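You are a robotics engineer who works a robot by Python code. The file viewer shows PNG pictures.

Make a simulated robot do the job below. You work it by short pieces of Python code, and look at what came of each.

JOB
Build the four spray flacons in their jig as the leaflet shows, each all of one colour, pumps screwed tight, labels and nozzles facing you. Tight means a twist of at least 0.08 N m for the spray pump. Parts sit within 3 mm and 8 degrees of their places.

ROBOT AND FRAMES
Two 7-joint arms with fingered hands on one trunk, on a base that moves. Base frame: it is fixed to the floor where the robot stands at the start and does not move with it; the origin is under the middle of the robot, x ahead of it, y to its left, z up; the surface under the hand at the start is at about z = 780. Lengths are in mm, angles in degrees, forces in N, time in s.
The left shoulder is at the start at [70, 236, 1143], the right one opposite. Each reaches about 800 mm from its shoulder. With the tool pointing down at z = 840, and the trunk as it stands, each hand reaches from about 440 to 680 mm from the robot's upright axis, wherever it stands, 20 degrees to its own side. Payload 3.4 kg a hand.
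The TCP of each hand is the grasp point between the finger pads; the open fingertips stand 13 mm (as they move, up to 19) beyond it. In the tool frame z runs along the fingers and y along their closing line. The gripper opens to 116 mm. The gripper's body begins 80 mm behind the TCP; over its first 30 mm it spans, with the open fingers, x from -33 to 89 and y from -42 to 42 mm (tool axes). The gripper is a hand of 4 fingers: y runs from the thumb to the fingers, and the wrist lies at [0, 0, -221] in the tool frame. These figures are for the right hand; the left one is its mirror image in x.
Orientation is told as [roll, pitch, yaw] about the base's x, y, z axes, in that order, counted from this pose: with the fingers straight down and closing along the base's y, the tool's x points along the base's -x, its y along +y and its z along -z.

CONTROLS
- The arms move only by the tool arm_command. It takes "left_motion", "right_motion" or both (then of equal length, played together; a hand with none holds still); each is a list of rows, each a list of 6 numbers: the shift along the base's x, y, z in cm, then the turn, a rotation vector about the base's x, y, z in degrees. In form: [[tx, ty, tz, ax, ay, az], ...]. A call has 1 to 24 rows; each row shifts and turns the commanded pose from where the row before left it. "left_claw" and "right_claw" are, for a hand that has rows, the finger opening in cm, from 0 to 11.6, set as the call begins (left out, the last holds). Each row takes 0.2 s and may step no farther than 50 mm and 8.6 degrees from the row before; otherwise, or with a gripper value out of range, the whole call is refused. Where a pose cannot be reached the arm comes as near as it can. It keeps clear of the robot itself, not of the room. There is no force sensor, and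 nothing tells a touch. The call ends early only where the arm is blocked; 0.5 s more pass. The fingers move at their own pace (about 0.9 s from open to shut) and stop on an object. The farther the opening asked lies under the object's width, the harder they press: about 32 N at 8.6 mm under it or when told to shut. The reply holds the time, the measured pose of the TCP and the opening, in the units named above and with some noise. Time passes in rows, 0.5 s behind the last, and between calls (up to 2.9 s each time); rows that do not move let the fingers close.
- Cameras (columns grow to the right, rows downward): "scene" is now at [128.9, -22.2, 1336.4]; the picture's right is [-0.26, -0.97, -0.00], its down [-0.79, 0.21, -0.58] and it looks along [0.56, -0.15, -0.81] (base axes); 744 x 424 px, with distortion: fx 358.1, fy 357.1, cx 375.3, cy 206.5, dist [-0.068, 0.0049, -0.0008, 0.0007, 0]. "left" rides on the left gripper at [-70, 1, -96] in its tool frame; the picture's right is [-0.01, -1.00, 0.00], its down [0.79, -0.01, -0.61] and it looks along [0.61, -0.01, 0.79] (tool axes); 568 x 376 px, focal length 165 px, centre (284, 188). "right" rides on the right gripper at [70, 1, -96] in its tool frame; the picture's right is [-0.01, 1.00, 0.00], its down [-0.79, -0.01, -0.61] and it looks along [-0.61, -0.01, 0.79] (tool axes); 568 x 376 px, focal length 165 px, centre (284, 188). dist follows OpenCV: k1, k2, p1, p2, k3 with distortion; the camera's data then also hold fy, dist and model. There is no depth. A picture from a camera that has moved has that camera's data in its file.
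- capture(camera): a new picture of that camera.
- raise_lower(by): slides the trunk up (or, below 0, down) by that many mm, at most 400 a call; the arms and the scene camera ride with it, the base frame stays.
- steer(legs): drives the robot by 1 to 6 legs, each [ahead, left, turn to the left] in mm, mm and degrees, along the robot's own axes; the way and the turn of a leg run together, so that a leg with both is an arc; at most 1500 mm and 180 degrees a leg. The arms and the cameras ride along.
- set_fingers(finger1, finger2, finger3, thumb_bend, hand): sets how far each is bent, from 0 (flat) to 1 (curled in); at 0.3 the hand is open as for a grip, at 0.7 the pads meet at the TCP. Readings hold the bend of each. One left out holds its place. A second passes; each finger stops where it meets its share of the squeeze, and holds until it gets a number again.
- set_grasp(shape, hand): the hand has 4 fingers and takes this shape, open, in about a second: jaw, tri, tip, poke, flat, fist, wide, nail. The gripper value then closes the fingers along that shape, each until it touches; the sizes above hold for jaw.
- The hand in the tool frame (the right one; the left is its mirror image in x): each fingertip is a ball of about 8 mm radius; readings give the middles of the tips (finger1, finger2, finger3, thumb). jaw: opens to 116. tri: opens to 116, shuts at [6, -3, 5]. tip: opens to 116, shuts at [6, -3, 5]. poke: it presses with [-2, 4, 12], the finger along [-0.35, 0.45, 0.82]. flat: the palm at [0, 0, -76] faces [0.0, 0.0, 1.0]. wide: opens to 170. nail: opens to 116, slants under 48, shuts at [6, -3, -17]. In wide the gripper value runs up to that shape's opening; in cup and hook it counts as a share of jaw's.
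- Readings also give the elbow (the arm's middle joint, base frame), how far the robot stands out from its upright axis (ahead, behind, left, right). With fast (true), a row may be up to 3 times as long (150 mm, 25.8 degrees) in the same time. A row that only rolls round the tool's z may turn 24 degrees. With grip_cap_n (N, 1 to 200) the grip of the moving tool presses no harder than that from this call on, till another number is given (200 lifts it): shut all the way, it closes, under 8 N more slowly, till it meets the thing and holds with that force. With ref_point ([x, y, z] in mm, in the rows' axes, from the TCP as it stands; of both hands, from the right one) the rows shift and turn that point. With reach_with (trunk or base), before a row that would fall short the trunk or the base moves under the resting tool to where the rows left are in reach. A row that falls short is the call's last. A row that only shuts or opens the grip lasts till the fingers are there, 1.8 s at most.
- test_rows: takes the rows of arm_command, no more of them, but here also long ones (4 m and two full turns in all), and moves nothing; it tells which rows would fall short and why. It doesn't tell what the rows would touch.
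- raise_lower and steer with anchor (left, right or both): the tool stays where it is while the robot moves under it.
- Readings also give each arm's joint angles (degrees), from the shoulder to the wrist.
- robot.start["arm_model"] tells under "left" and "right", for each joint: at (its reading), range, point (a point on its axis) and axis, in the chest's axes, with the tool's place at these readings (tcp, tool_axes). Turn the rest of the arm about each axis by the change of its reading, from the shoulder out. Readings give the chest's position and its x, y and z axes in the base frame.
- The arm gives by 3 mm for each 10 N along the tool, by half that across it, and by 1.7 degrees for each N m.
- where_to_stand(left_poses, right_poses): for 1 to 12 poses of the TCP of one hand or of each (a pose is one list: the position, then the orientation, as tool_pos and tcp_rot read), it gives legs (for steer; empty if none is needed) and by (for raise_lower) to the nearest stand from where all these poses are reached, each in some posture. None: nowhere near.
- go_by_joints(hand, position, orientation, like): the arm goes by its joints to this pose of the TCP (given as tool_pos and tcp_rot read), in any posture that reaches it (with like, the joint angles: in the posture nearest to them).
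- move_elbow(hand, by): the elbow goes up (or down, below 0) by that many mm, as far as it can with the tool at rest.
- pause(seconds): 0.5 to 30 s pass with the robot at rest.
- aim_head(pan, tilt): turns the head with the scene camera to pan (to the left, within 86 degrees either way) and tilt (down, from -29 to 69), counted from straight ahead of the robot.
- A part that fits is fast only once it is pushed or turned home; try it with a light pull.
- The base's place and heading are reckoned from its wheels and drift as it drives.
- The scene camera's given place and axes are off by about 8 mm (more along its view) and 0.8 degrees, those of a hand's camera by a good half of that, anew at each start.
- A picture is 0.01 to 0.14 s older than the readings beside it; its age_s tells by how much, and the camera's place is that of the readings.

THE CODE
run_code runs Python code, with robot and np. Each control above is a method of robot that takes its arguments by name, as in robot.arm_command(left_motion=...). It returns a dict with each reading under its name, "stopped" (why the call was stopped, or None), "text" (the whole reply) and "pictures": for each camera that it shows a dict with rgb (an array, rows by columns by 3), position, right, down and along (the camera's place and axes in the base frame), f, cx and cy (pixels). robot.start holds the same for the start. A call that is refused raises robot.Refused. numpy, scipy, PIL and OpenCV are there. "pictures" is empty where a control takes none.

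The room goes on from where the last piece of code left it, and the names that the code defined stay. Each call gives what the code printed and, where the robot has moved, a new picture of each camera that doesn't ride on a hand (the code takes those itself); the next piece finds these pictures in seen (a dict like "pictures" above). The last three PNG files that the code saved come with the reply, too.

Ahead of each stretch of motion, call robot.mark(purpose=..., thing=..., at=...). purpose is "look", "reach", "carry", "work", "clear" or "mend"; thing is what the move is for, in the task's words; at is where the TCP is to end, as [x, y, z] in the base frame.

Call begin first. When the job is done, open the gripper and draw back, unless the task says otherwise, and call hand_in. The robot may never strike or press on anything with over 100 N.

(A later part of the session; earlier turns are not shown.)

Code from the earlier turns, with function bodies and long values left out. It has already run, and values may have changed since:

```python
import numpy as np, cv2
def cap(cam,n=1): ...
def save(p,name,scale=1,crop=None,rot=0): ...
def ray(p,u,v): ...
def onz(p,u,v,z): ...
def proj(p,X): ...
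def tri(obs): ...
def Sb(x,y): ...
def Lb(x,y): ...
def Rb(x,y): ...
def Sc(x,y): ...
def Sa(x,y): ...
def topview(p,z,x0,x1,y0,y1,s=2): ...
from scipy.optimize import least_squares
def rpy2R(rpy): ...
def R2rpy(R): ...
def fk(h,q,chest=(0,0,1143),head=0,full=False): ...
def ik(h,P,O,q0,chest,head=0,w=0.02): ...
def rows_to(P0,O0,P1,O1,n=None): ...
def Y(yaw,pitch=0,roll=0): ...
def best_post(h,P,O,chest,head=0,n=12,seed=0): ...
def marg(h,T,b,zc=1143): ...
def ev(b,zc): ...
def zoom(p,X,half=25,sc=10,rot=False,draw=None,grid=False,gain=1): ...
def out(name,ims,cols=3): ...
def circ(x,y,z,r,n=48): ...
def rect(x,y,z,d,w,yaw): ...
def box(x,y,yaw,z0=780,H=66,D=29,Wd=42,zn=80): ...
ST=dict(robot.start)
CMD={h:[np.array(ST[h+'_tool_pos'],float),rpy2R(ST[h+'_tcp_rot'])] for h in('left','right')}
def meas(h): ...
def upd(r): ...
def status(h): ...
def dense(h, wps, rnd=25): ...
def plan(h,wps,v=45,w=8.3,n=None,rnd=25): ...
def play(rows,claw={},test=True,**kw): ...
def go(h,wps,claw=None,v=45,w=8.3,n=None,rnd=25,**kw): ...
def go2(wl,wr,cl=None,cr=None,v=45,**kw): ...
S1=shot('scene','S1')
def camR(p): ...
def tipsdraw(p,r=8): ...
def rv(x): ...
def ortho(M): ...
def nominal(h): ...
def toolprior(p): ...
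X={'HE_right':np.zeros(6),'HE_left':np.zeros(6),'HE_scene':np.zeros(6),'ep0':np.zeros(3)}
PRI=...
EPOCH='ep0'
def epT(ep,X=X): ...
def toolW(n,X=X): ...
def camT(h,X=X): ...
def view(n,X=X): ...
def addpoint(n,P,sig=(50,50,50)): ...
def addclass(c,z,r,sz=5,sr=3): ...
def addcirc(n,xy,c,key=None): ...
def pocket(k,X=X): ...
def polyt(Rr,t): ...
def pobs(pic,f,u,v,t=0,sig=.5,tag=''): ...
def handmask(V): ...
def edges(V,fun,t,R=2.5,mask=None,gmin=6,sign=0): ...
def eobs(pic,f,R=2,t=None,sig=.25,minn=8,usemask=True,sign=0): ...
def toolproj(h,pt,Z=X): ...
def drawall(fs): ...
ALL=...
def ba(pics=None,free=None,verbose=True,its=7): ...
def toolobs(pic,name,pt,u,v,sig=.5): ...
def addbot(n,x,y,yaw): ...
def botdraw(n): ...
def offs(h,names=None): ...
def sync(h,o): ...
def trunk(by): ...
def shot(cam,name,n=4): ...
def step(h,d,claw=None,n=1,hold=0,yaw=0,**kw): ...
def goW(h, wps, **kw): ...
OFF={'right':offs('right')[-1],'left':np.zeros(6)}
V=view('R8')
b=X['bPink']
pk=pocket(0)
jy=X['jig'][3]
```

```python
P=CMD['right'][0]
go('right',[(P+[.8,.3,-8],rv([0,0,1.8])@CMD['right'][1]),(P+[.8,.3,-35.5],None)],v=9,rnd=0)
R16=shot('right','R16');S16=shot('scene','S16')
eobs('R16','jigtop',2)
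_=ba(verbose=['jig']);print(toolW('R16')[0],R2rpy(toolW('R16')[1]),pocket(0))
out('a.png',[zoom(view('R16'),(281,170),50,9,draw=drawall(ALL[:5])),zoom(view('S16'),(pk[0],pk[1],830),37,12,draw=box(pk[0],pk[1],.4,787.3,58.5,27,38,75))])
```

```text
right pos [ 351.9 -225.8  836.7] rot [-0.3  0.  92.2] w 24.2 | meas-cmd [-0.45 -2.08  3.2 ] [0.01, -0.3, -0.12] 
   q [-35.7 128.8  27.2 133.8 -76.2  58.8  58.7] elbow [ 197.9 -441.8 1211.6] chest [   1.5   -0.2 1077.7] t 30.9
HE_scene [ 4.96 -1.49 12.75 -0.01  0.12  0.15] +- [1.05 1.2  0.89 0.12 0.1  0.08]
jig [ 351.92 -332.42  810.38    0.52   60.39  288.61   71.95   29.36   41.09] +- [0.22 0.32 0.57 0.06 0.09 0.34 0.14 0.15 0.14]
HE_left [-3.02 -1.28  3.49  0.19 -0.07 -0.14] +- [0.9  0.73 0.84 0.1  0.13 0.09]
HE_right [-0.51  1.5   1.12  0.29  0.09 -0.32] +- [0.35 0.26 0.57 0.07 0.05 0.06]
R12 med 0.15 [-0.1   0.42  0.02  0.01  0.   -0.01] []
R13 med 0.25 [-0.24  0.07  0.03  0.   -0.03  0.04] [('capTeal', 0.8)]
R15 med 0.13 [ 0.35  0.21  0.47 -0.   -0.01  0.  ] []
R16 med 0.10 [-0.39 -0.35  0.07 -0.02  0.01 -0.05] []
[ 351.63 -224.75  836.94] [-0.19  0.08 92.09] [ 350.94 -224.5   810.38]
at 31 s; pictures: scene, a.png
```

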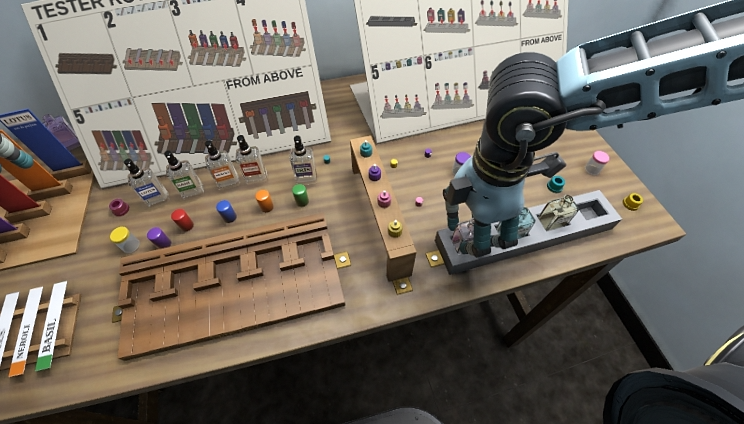

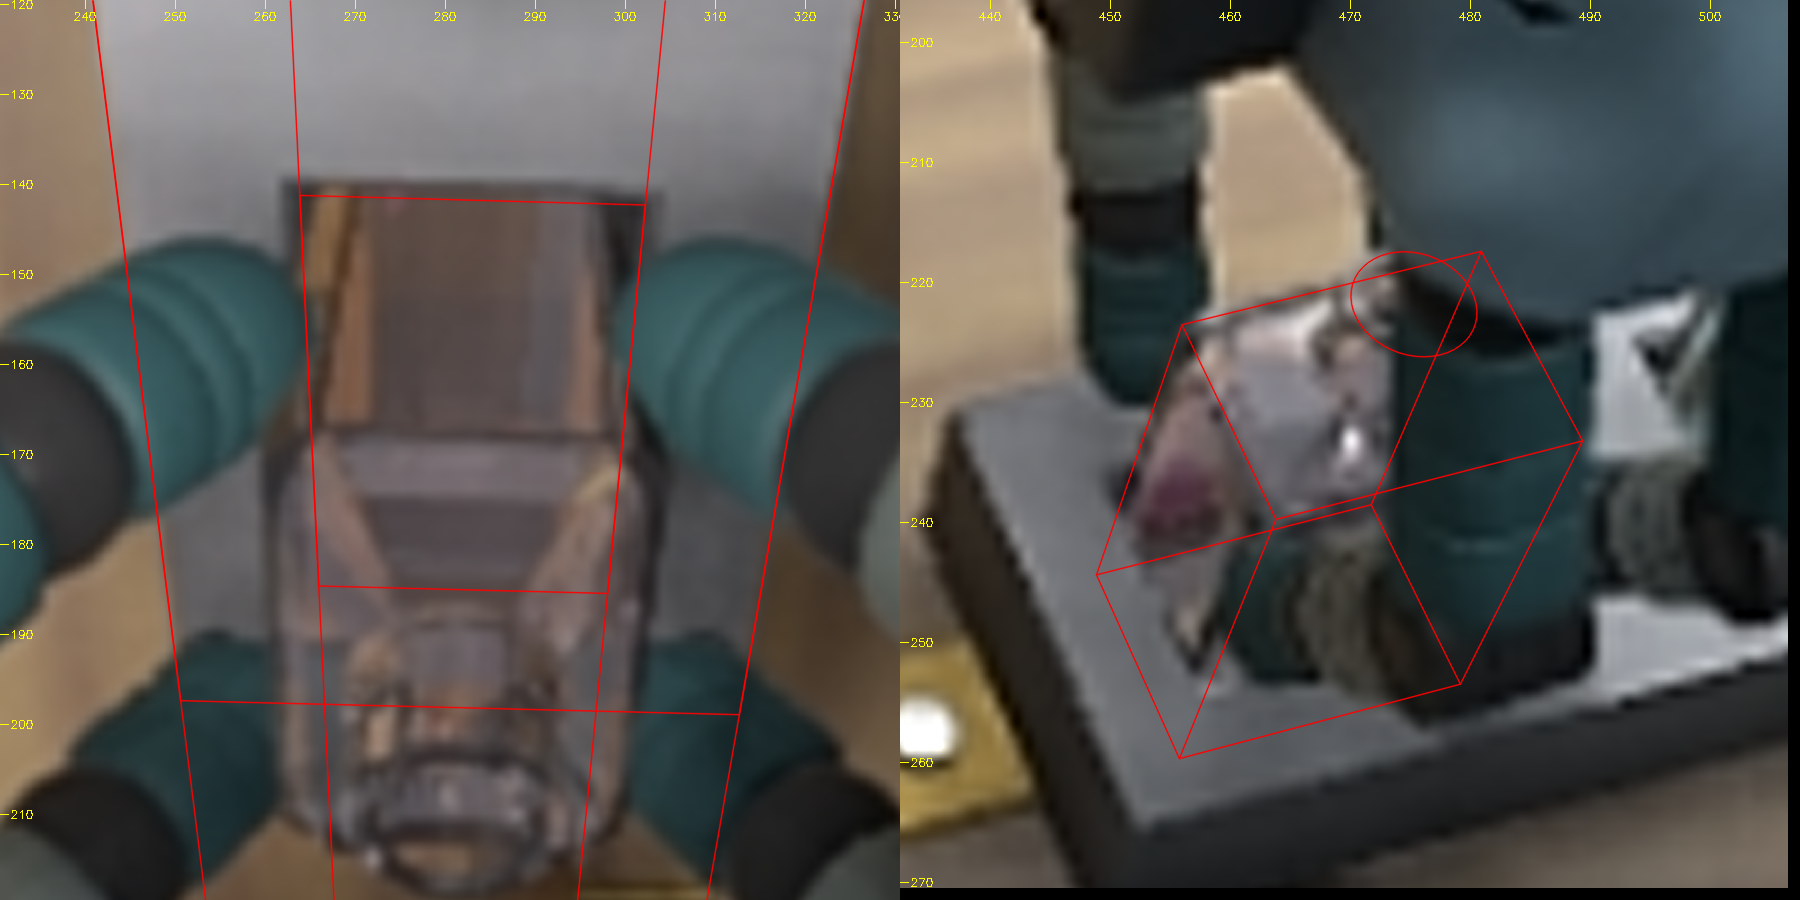

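```python
robot.mark(purpose='clear',thing='pink bottle',at=[340,-340,960])
step('right',[-.5,0,2],claw=46,n=1,hold=0)
go2([([500,432,1012],Y(90))],[([351,-225,905],None),([340,-340,960],Y(60))],cl=50,cr=46)
R17=shot('right','R17');S17=shot('scene','S17');L2=shot('left','L2')
save(R17,'a.png',2.5);save(L2,'b.png',2.5)
# the black box on the back of the hand
out('c.png',[zoom(view(n),c,60,6) for n,c in(('S15',(490,170)),('S4',(545,165)),('S8',(570,70)),('S16',(480,190)))],2)
```

```text
right pos [ 350.3 -224.4  835.6] rot [ 0.1  0.  92.1] w 37.4 | meas-cmd [-1.55 -0.68  0.1 ] [-0.0, 0.1, -0.22] 
   q [-35.8 128.9  27.2 134.  -76.3  58.6  59. ] elbow [ 197.9 -441.8 1211.6] chest [   2.5   -0.6 1076.8] t 31.7
   tips [[19.7, 26.9, 4.5], [-19.9, 26.2, 4.2], [-19.3, -26.7, 4.8], [19.1, -25.5, 3.8]] bend [0.58, 0.58, 0.57, 0.57]
left pos [ 499.1  433.1 1011.4] rot [-0.2 -0.1 89.9] w 50.0 | meas-cmd [-0.9  1.1 -0.6] [0.1, -0.2, -0.1] 
   q [106.5  62.8 -85.3  74.7 -87.9 110.4  12.4] elbow [ 214.2  462.6 1129.4] chest [   2.1    0.1 1080.5] t 34.5
right pos [ 339.8 -341.2  958.6] rot [-0.2  0.1 60.1] w 47.3 | meas-cmd [-0.2 -1.2 -1.4] [-0.19, -0.12, 0.1] 
   q [ 10.7  93.9   8.6 128.5 -75.  102.5  70. ] elbow [  89.2 -507.9 1110.8] chest [   2.1    0.1 1080.5] t 34.5
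at 34 s; pictures: scene, a.png, b.png, c.png
```

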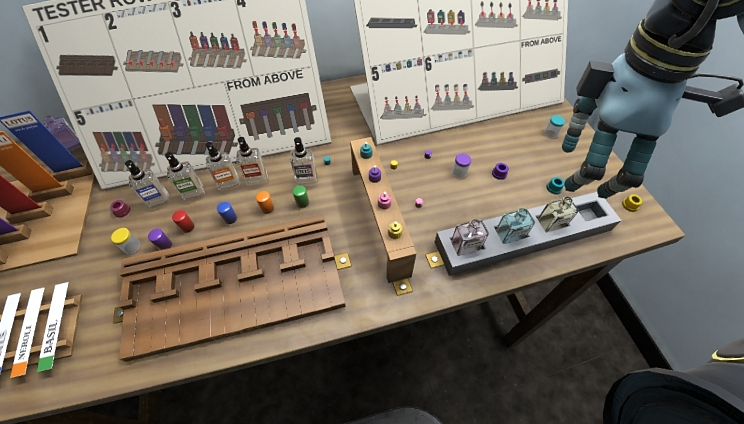

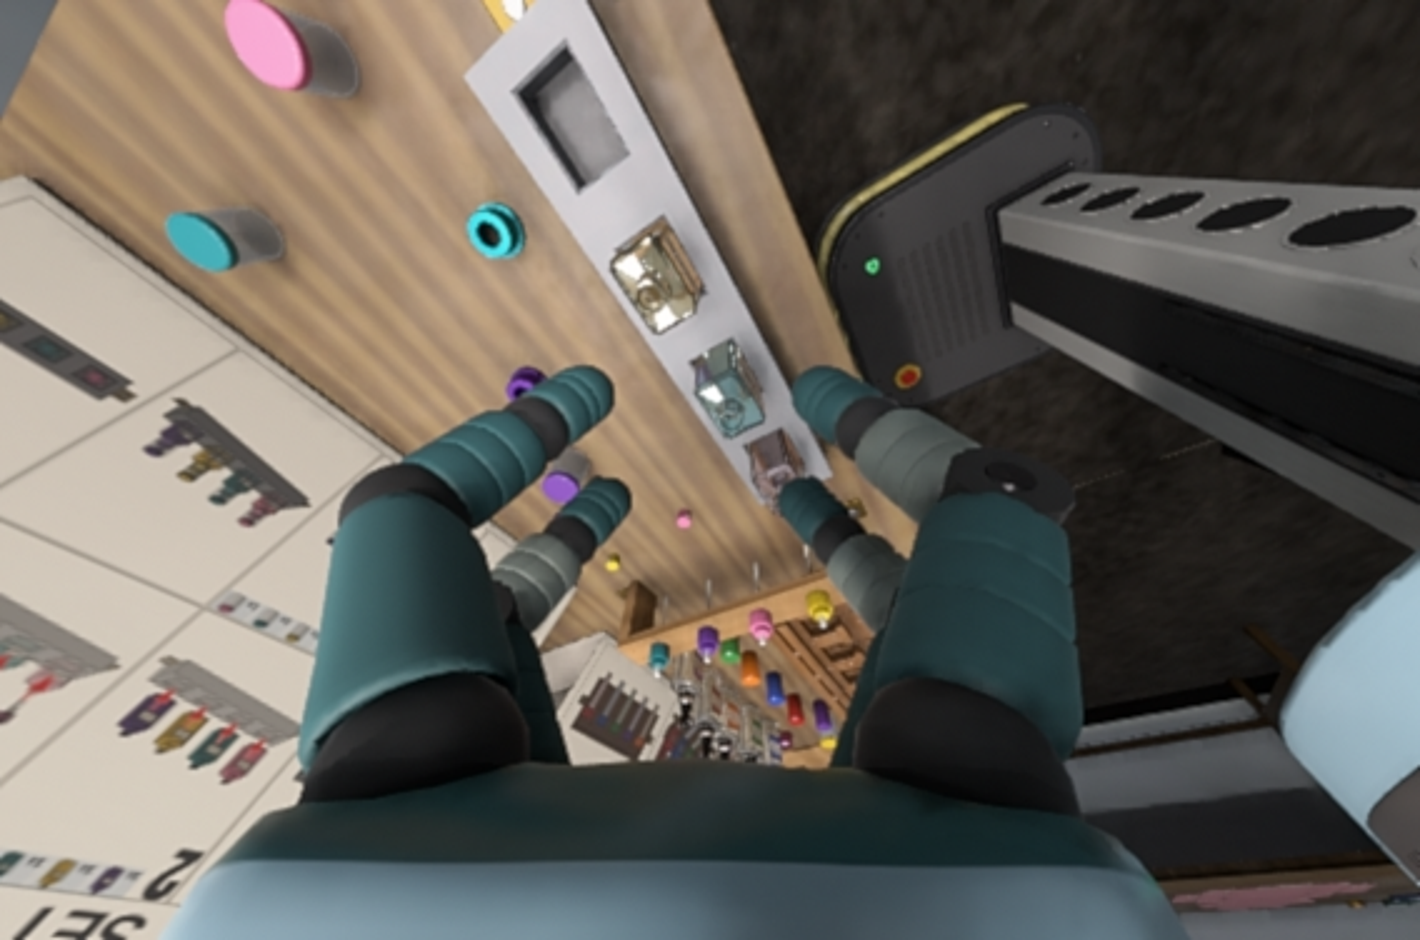

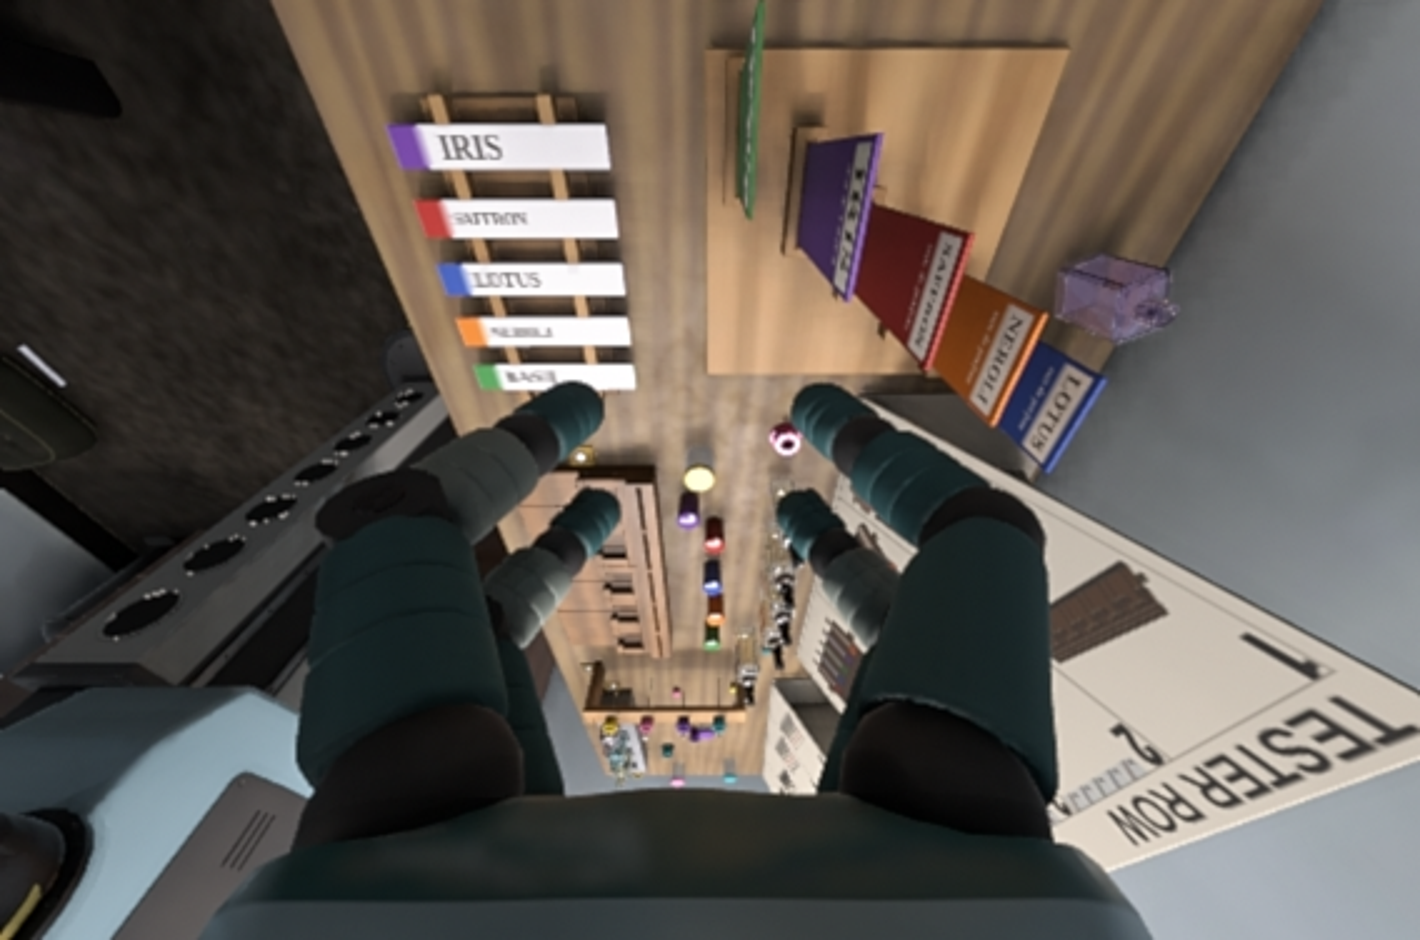

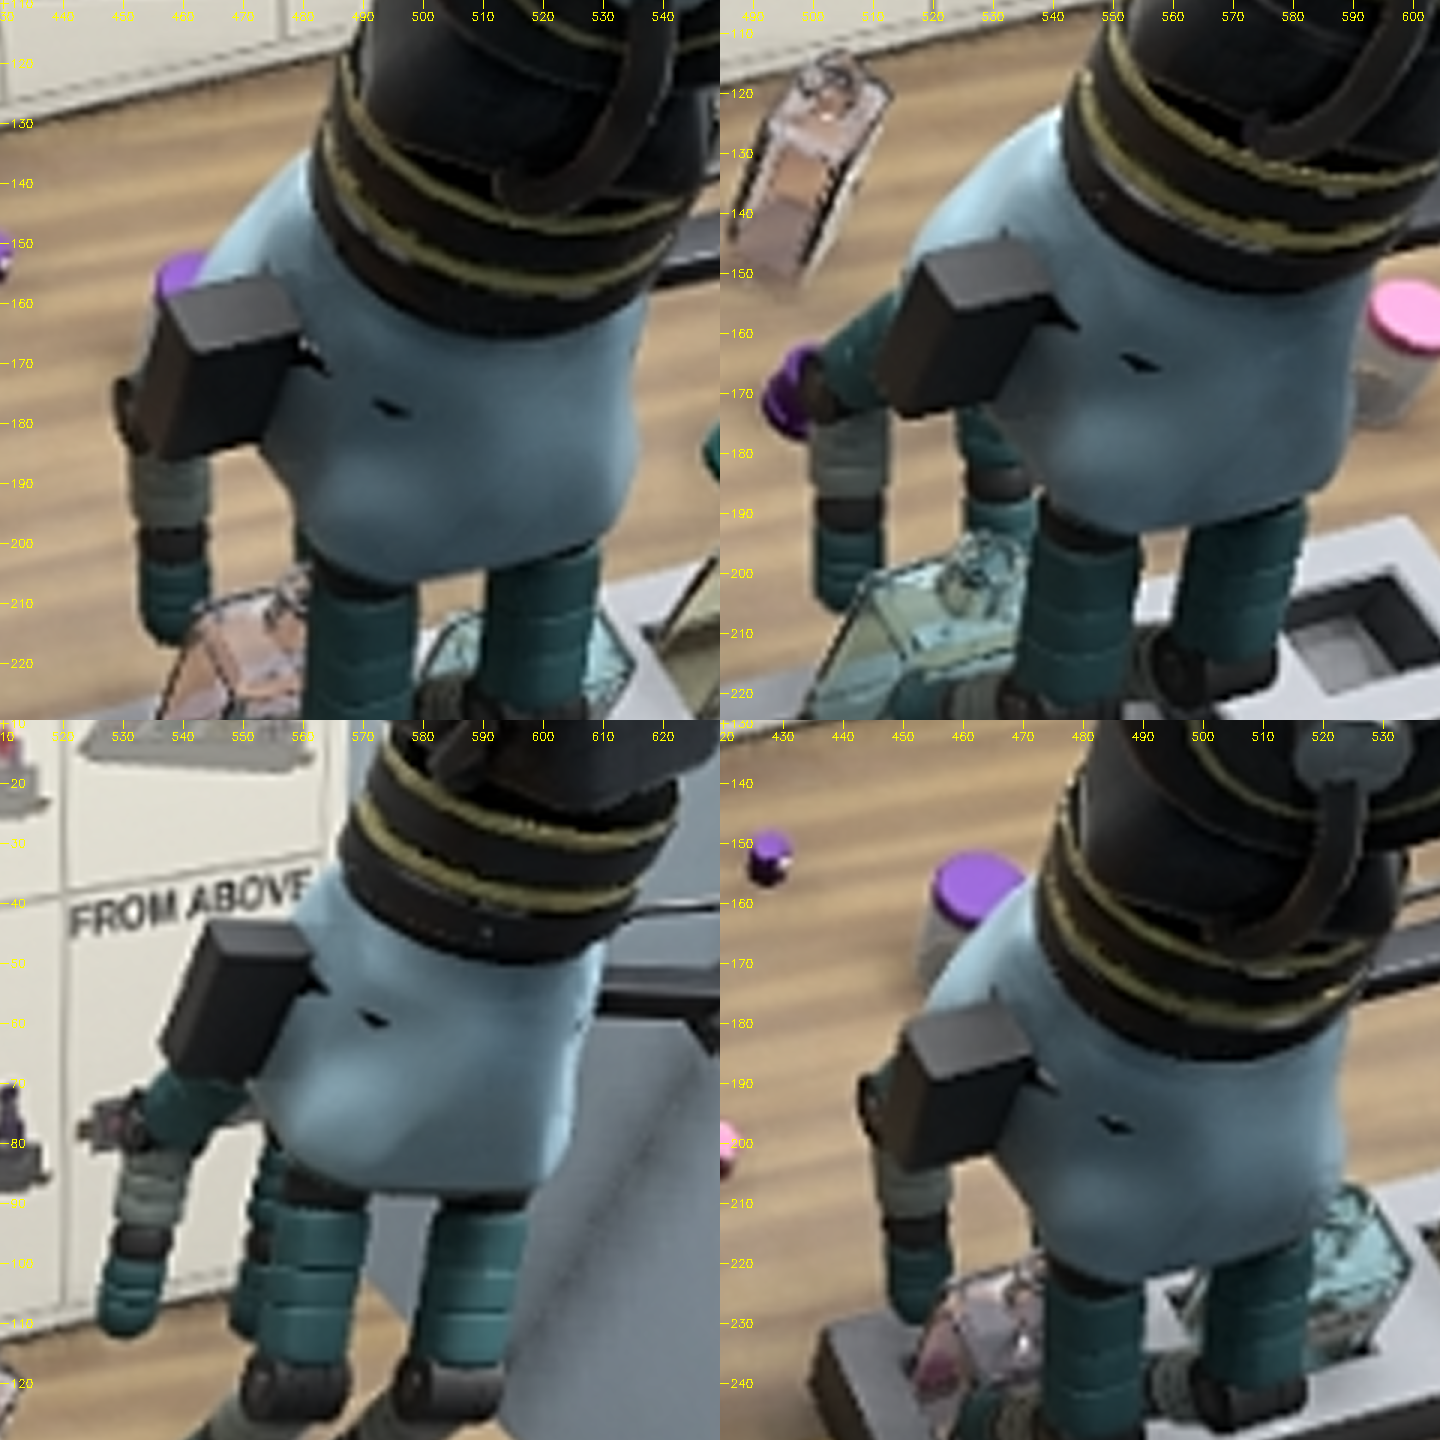

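```python
def tri_tool(obs):
    A=np.zeros((3,3));bb=np.zeros(3)
    for s,r_,u,v in obs:
        o,d=ray(view(s),u,v);P,O=toolW(r_);o=O.T@(o-P);d=O.T@d;M=np.eye(3)-np.outer(d,d);A+=M;bb+=M@o
    return np.linalg.solve(A,bb)
print('box corner',tri_tool([('S15','R15',462,168),('S4','R4',521.5,156),('S8','R8',545,49),('S16','R16',454.5,187.5)]))
for f in('capYel','colPinkH'): print(eobs('L2',f,2))
for f in('jigtop','capPink','capTeal','colTealH','pk3','capPur'): print(eobs('R17',f,1.5,sig=.5 if f=='pk3' else .25),end=' ')
_=ba(verbose=['jig'])
Pn=tri([(view('S1'),69.5,142.3),(view('L2'),466.5,124.5)]);print(Pn,onz(view('L2'),466.5,124.5,855))
addbot('bPur',Pn[0][0],Pn[0][1],0)
out('a.png',[zoom(view('L2'),(447,120),32,14),zoom(view('S1'),(80,155),28,16)])
```

```text
box corner [ -50.97    3.04 -119.69]
32
32
45 23 32 32 20 0 HE_scene [ 5.35 -2.01 12.63 -0.05  0.1   0.13] +- [1.02 1.15 0.84 0.11 0.1  0.07]
jig [ 352.   -332.57  810.55    0.54   60.4   288.62   71.91   29.37   41.11] +- [0.22 0.3  0.56 0.06 0.09 0.32 0.13 0.15 0.14]
HE_left [-3.14 -1.41  3.43  0.19 -0.05 -0.16] +- [0.86 0.72 0.8  0.09 0.12 0.08]
HE_right [-0.4   1.45  0.98  0.28  0.09 -0.34] +- [0.34 0.25 0.56 0.06 0.05 0.06]
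R15 med 0.13 [ 0.39  0.2   0.49 -0.   -0.01  0.  ] []
R16 med 0.10 [-0.36 -0.36  0.11 -0.02  0.01 -0.05] []
L2 med 0.25 [ 0.08  0.05 -0.04  0.01 -0.01  0.01] []
R17 med 0.19 [-0.74  0.03 -0.19 -0.    0.05 -0.02] [('pk3', 0.7)]
(array([776.39, 433.38, 849.96]), [np.float64(1.2006517251648758), np.float64(1.2006517251643845)]) [772.65 434.41 855.  ]
at 34 s; pictures: a.png
```

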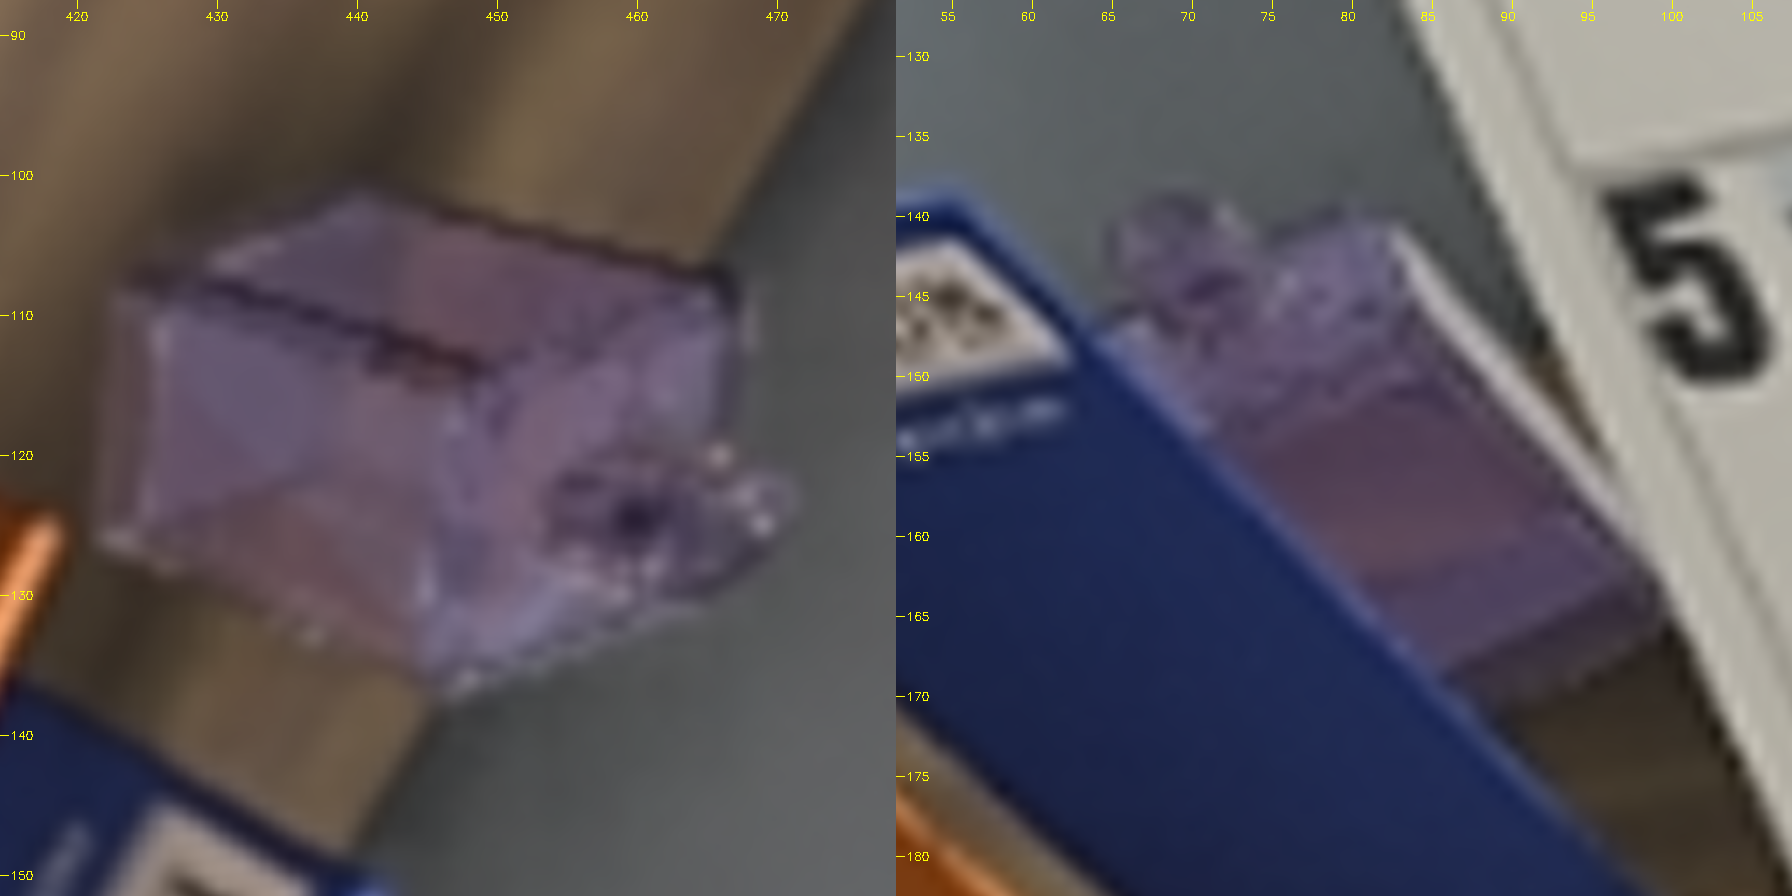

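```python
V=view('L2')
c=np.array([onz(V,u,v,839) for u,v in[(467.5,106.5),(448,114.5),(445,138),(466,130.5)]]);print(c,c.mean(0),np.degrees(np.arctan2(*(c[1]-c[2])[1::-1])))
print('table back edge',onz(V,1320/2.5,0,781),onz(V,1100/2.5,372/2.5,781))
print('wall?',onz(view('S1'),320,102,781))
print('cards',[onz(V,u/2.5,v/2.5,937) for u,v in[(1105,378),(1050,470),(1046,315),(995,425),(973,235),(930,370)]])
def drive(legs,ep,sig=(8,8,1)):
    global EPOCH
    b0=np.array(ST['robot x, y, heading']);m0={h:meas(h) for h in CMD}
    r=robot.steer(legs=legs);upd(r);b1=np.array(ST['robot x, y, heading'])
    R=rv([0,0,b1[2]-b0[2]])
    for h in CMD:
        CMD[h][0]=R@(CMD[h][0]-[b0[0],b0[1],0])+[b1[0],b1[1],0];CMD[h][1]=R@CMD[h][1]
    X[ep]=X[EPOCH].copy();PRI[ep]=(X[ep].copy(),list(sig));EPOCH=ep
    print(b1,r['stopped']);status('left');status('right');return r
robot.mark(purpose='reach',thing='purple bottle',at=[773,433,831])
r=drive([[215,0,0]],'ep1')
L3=shot('left','L3');S18=shot('scene','S18');R18=shot('right','R18')
save(L3,'a.png',2.5);save(R18,'b.png',2)
```

```text
[[773.93 455.65 839.  ]
 [751.76 444.33 839.  ]
 [769.22 407.96 839.  ]
 [795.76 420.51 839.  ]] [772.67 432.11 839.  ] 115.64644627665854
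table back edge [825.81 574.24 781.  ] [831.54 363.56 781.  ]
wall? [841.58 -81.45 781.  ]
cards [array([675.37, 429.09, 937.  ]), array([677.08, 378.31, 937.  ]), array([635.66, 455.83, 937.  ]), array([637.16, 404.88, 937.  ]), array([595.3 , 483.48, 937.  ]), array([597.04, 432.24, 937.  ])]
[219.    0.9   0. ] None
left pos [ 719.8  432.1 1010.7] rot [ 0.   0.  89.7] w 50.0 | meas-cmd [-0.15 -0.93 -1.3 ] [0.0, -0.0, -0.2] 
   q [106.4  62.7 -85.3  74.6 -87.9 110.4  12.4] elbow [ 435.5  466.5 1125.1] chest [ 221.2    0.8 1081. ] t 36.7
right pos [ 559.  -340.7  960.2] rot [-0.2  0.2 60. ] w 47.3 | meas-cmd [ 0.39 -2.01  0.2 ] [-0.27, -0.07, 0.1] 
   q [ 10.7  94.    8.6 128.5 -75.  102.4  70. ] elbow [ 310.5 -507.6 1108.8] chest [ 221.2    0.8 1081. ] t 36.7
at 37 s; pictures: scene, a.png, b.png
```

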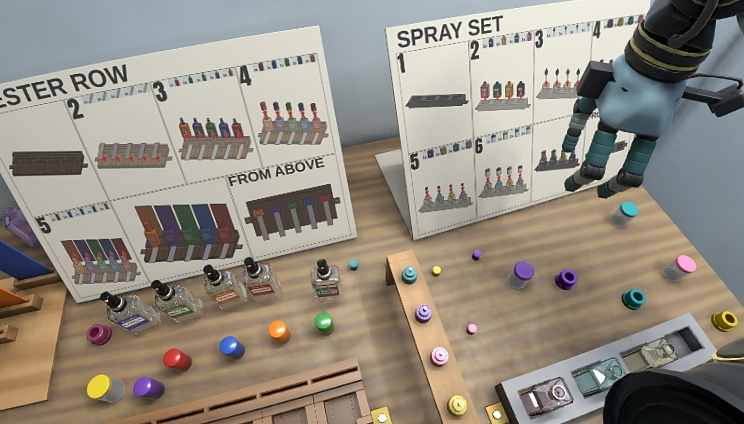

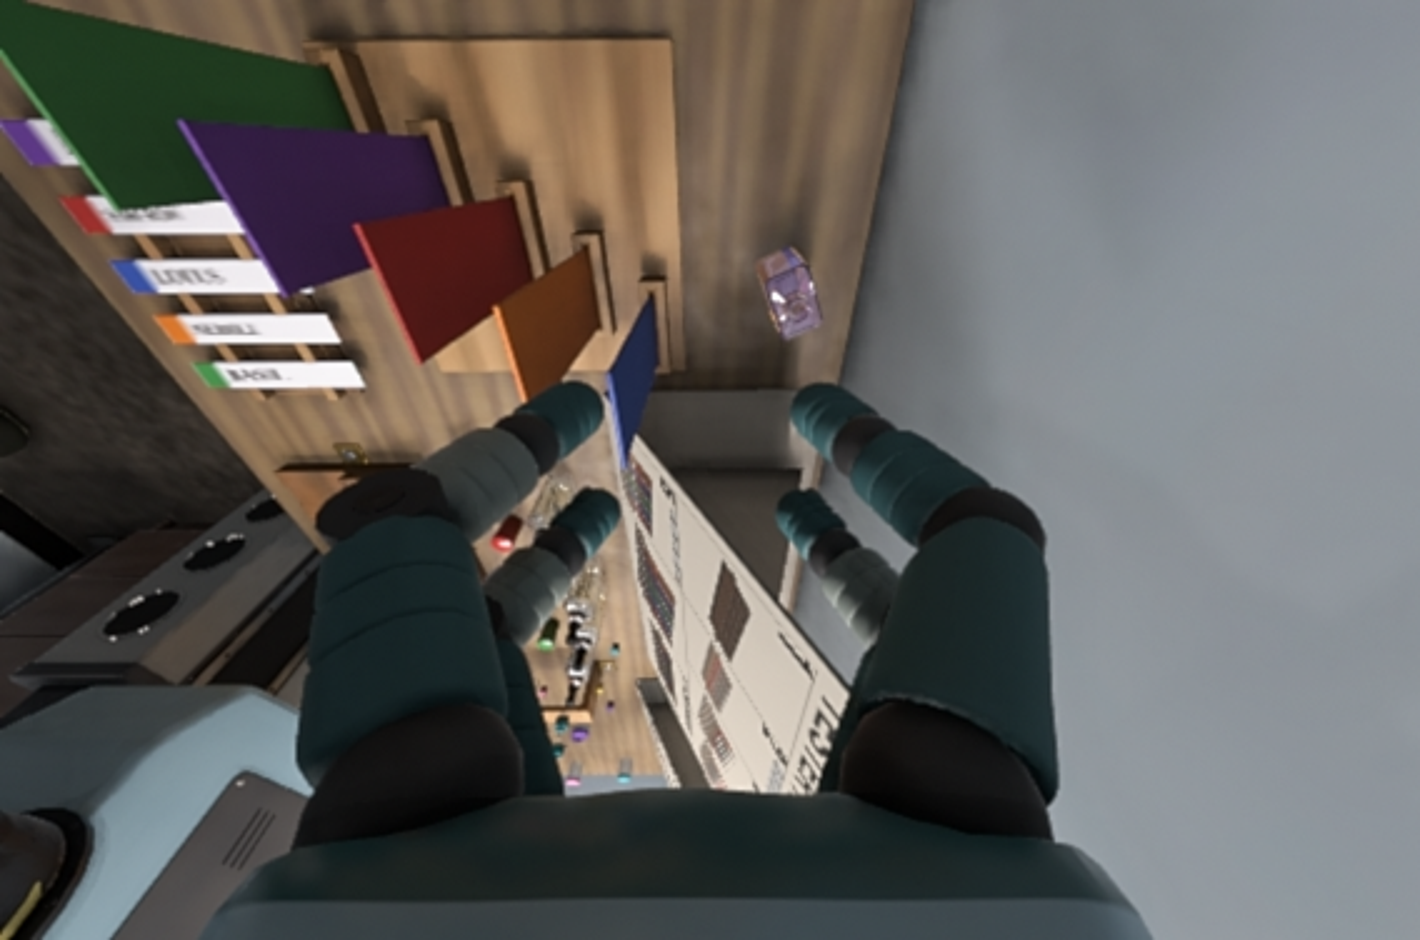

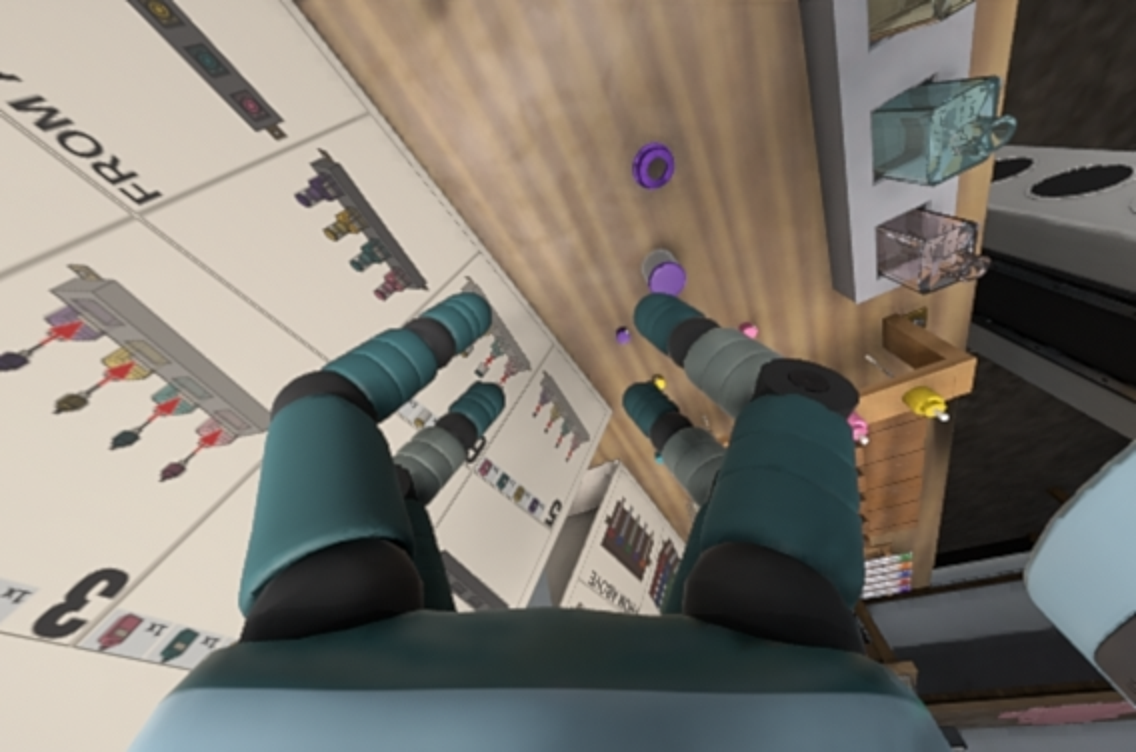

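```python
def vline(obs):
    A=[];B=[]
    for V,u,v in obs:
        o,d=ray(V,u,v);n=np.array([-d[1],d[0]]);n/=np.linalg.norm(n);A.append(n);B.append(n@o[:2])
    return np.array(A),np.array(B)
obs=[(view('S1'),652,38),(view('S1'),590,123),(view('R0'),567.5-1365/2.5,375.5-8/2.5),(view('R0'),567.5-1125/2.5,375.5-295/2.5)]
A,B=vline(obs);print(np.linalg.lstsq(A,B,rcond=None)[0],[(B[i]+1010*A[i,1])/A[i,0] for i in range(4)])
for f in('jigtop','capPink','capTeal','capPur','capYel','actPink','colPurH','colTealH'): print(eobs('S18',f,4),end=' ')
for f in('jigtop','capPur','colPurH'): print(eobs('R18',f,4),end=' ')
_=ba(verbose=['jig','ep1'])
out('a.png',[zoom(view('L3'),(316,117),25,16,draw=botdraw('bPur')),zoom(view('S18'),(560,330),100,4,draw=drawall(ALL))])
save(S1,'b.png',4,(540,0,744,200))
save(S18,'c.png',4,(300,0,744,260))
```

```text
[ 789.88 -933.72] [np.float64(830.7964026976322), np.float64(861.5924541958652), np.float64(862.0447798947826), np.float64(857.7876480838156)]
53 32 32 32 32 32 32 32 35 21 32 HE_scene [ 4.96 -1.61 12.54 -0.01  0.13  0.13] +- [0.88 0.94 0.81 0.09 0.08 0.07]
jig [ 351.99 -332.58  810.59    0.53   60.39  288.62   71.92   29.37   41.1 ] +- [0.22 0.3  0.55 0.05 0.08 0.31 0.13 0.15 0.14]
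HE_left [-3.18 -1.48  3.37  0.18 -0.04 -0.16] +- [0.84 0.7  0.79 0.09 0.12 0.08]
HE_right [-0.36  1.46  0.96  0.28  0.08 -0.33] +- [0.33 0.24 0.56 0.06 0.05 0.06]
ep1 [-2.32 -0.04 -0.07] +- [0.65 0.87 0.08]
L2 med 0.25 [ 0.08  0.05 -0.03  0.01 -0.01  0.01] []
R17 med 0.19 [-0.76  0.04 -0.18 -0.    0.05 -0.02] [('pk3', 0.7)]
S18 med 0.16 [-0.22  0.37 -0.04 -0.02 -0.    0.  ] [('jigtop', 1.5)]
R18 med 0.17 [ 0.08 -0.15 -0.1   0.01 -0.01  0.  ] [('jigtop', 1.9), ('capPur', 0.7), ('colPurH', 1.0)]
at 37 s; pictures: a.png, b.png, c.png
```

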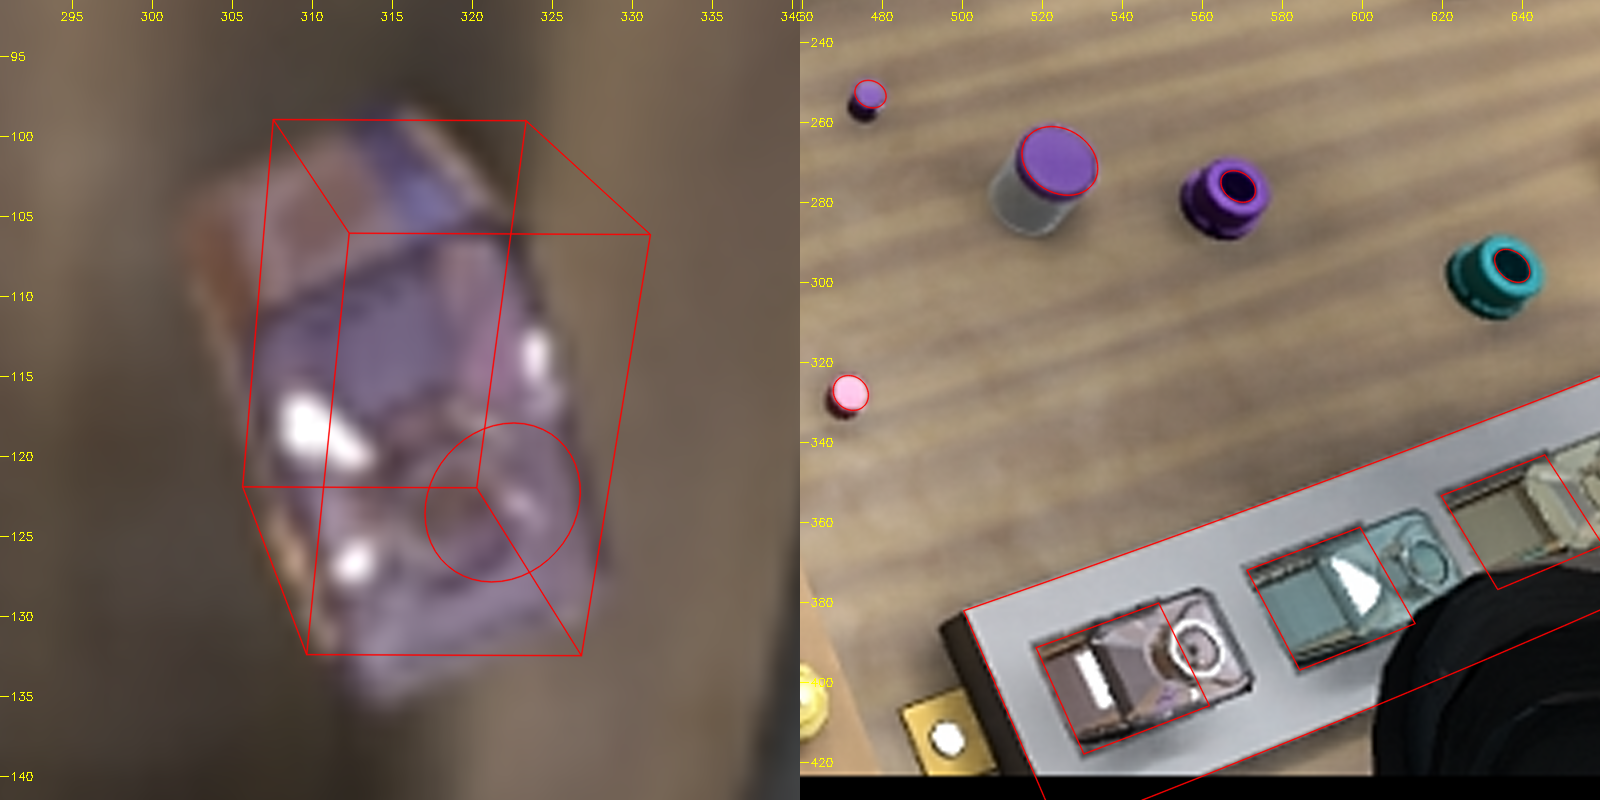

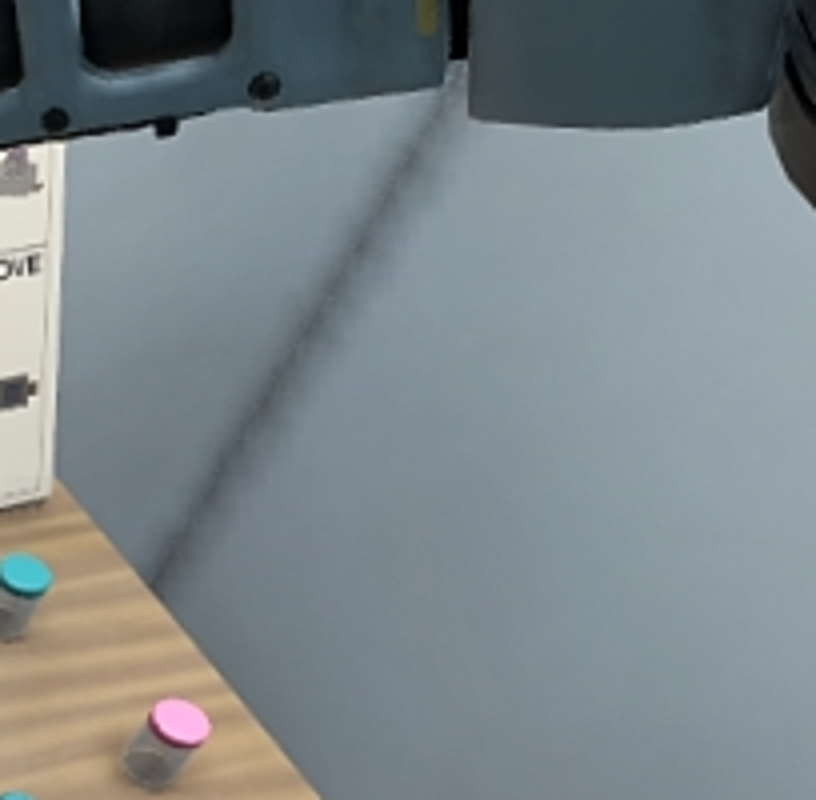

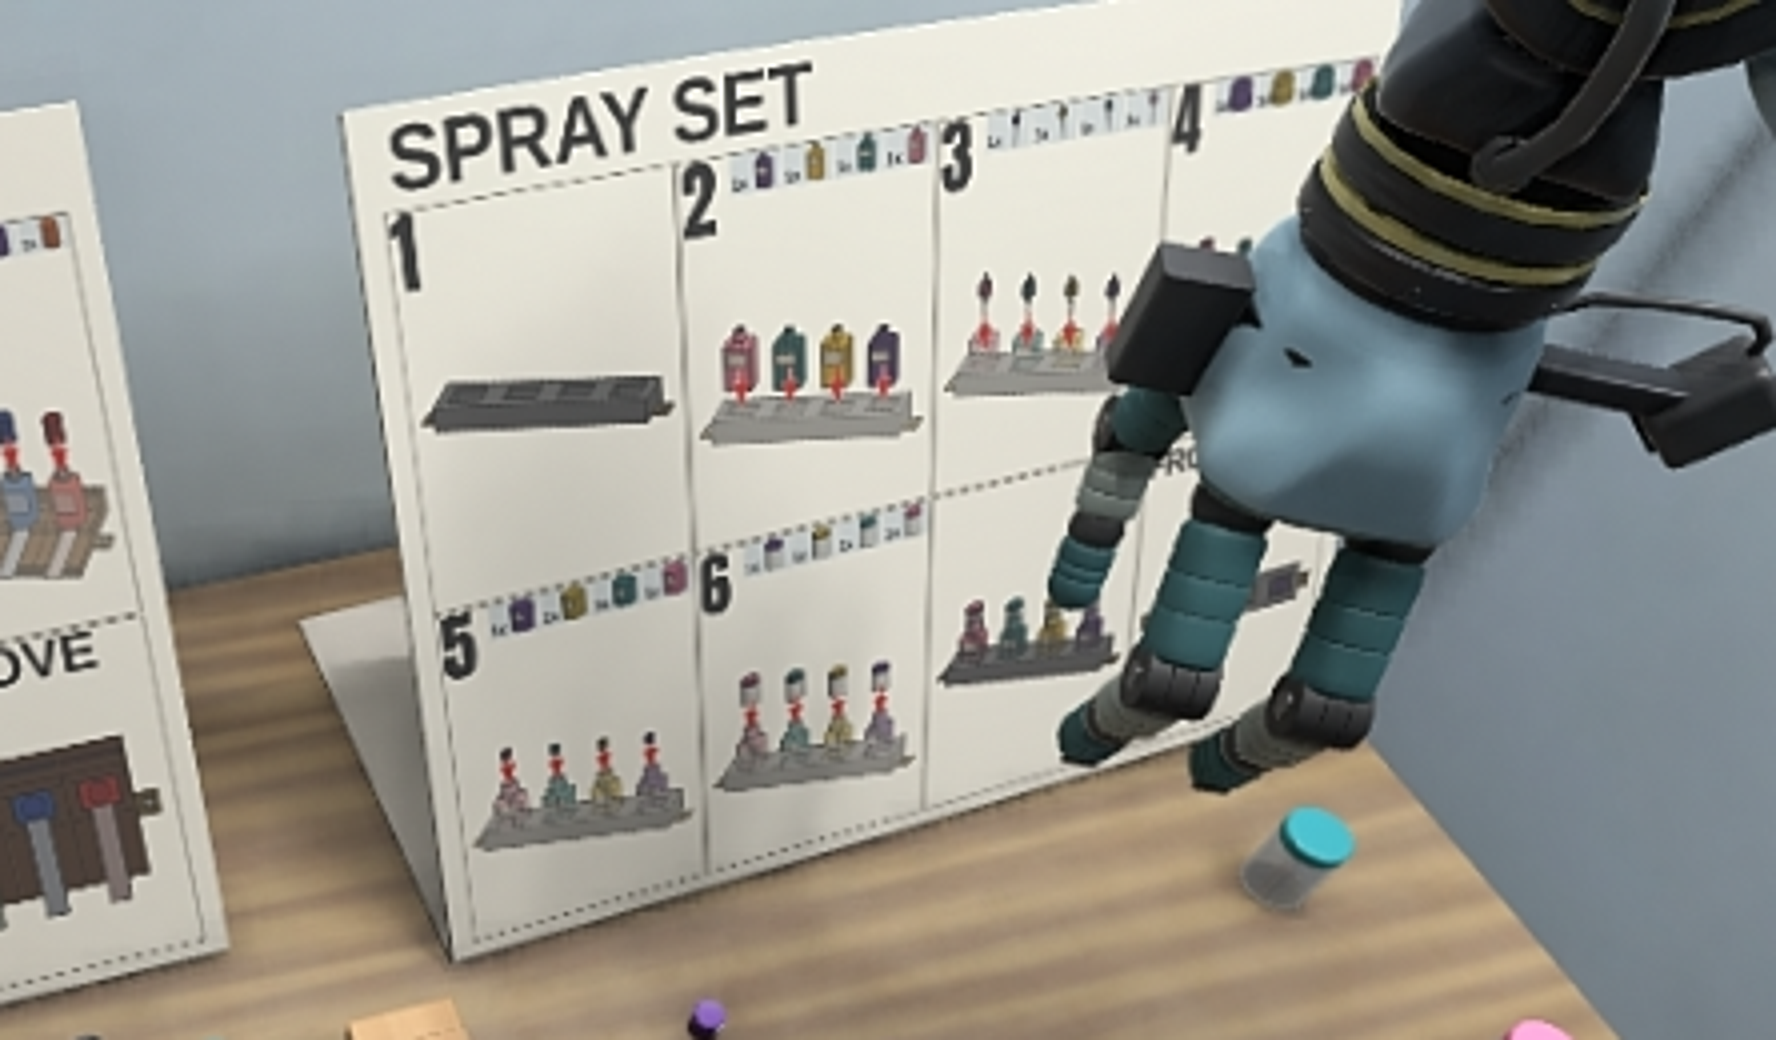

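```python
V=view('S0')
print('floor line',[onz(V,400+x/3-.5,200+y/3-.5,0) for x,y in[(567,270),(710,498)]])
for z in(80,100): print('board top',z,[onz(V,400+x/3-.5,200+y/3-.5,z) for x,y in[(603,238),(770,500)]])
V=view('R0');print('R0 floor',[onz(V,567.5-x/2.5,375.5-y/2.5,0) for x,y in[(972,748),(1025,938)]],'top',[onz(V,567.5-x/2.5,375.5-y/2.5,90) for x,y in[(982,742),(1056,938)]])
print('table front',onz(view('L0'),77/2.5,417/2.5,781),onz(view('L0'),1277/2.5,417/2.5,781))
print('table back',onz(view('L3'),914/2.5,0,781),onz(view('L3'),840/2.5,385/2.5,781),onz(view('S18'),300+172/4,590/4,781))
obs=[(view('S1'),540+440/4,100/4),(view('S1'),540+170/4,565/4),(view('R0'),567.5-1365/2.5,375.5-8/2.5),(view('R0'),567.5-1125/2.5,375.5-295/2.5),(view('S18'),300+1765/4,135/4),(view('S18'),300+1440/4,555/4)]
A,B=vline(obs);s=np.linalg.lstsq(A,B,rcond=None)[0];print(s,A@s-B)
for u,v,t in[(305.5,111.3,2),(323,104.7,1),(329,130,0),(313,136.5,3)]: pobs('L3','bPur',u,v,t,.7)
pobs('L3','bPurN.c',319.7,123,0,.7);X['bPur'][2]=25;PRI['bPur'][0][2]=25
for u,v,t in[(467.5,106.5,2),(448,114.5,1),(445,138,0)]: pobs('L2','bPur',u,v,t,1)
for u,v,t in[(305.5,111.3,1),(323,104.7,2),(329,130,3),(313,136.5,0)]: pobs('L3','bPur',u,v,t,.7)
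_=ba(verbose=['bPur','ep1'])
```

```text
floor line [array([ 432.01, -991.42,    0.  ]), array([ 124.87, -996.05,    0.  ])]
board top 80 [array([  438.72, -1004.94,    80.  ]), array([  101.67, -1005.03,    80.  ])]
board top 100 [array([ 433.86, -989.29,  100.  ]), array([ 102.22, -989.38,  100.  ])]
R0 floor [array([  317.27, -1003.39,     0.  ]), array([   2.54, -987.4 ,    0.  ])] top [array([ 323.46, -982.85,   90.  ]), array([  20.43, -998.02,   90.  ])]
table front [268.78 578.41 781.  ] [ 281.89 -601.65  781.  ]
table back [828.25 569.39 781.  ] [832.76 348.57 781.  ] [833.18 -96.06 781.  ]
[ 826.53 -974.12] [-4.12  3.92 -1.31  1.61 -3.41  3.31]
HE_scene [ 4.84 -1.63 12.57 -0.01  0.14  0.14] +- [0.86 0.94 0.81 0.09 0.08 0.07]
HE_left [-3.11 -1.38  3.32  0.19 -0.06 -0.15] +- [0.84 0.69 0.79 0.09 0.12 0.08]
HE_right [-0.36  1.46  0.97  0.28  0.08 -0.33] +- [0.33 0.24 0.56 0.06 0.05 0.06]
ep1 [-2.51 -0.28 -0.05] +- [0.57 0.79 0.07]
bPur [772.68 431.72  23.  ] +- [1.22 0.94 1.22]
R17 med 0.19 [-0.76  0.04 -0.18 -0.    0.05 -0.02] [('pk3', 0.7)]
S18 med 0.17 [-0.16  0.37 -0.06 -0.02 -0.01 -0.01] [('jigtop', 1.5)]
R18 med 0.17 [ 0.11 -0.15 -0.11  0.01 -0.01 -0.01] [('jigtop', 1.9), ('capPur', 0.7), ('colPurH', 1.0)]
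L3 med 0.33 [-0.05 -0.01 -0.01  0.    0.01  0.  ] [('bPur', 0.7), ('bPurN.c', 0.9)]
at 37 s; pictures: none, as the robot has not moved
```

```python
P,O=toolW('R18')
def f(x):
    y,z,h=x
    return np.r_[proj(view('S18'),P+O@[-19-h,y,z])[0]-[300+1136/4-.5,680/4-.5],proj(view('S18'),P+O@[19-h,y,z])[0]-[300+1287/4-.5,710/4-.5],proj(view('R18'),P+O@[19+h,y,z])[0]-[808/2-.5,382/2-.5]]
s=least_squares(f,[50,-37,9]);print(s.x,s.fun)
y,z,h=s.x;th=np.linspace(0,2*np.pi,40)
out('a.png',[zoom(view('R18'),(400,200),50,8,draw=[P+np.stack([np.full(40,19+h),y+10*np.cos(th),z+10*np.sin(th)],1)@O.T])])
```

```text
[ 52.13 -40.86   7.32] [ 0.04 -0.1   0.48 -0.03  0.01 -0.26]
at 37 s; pictures: a.png
```

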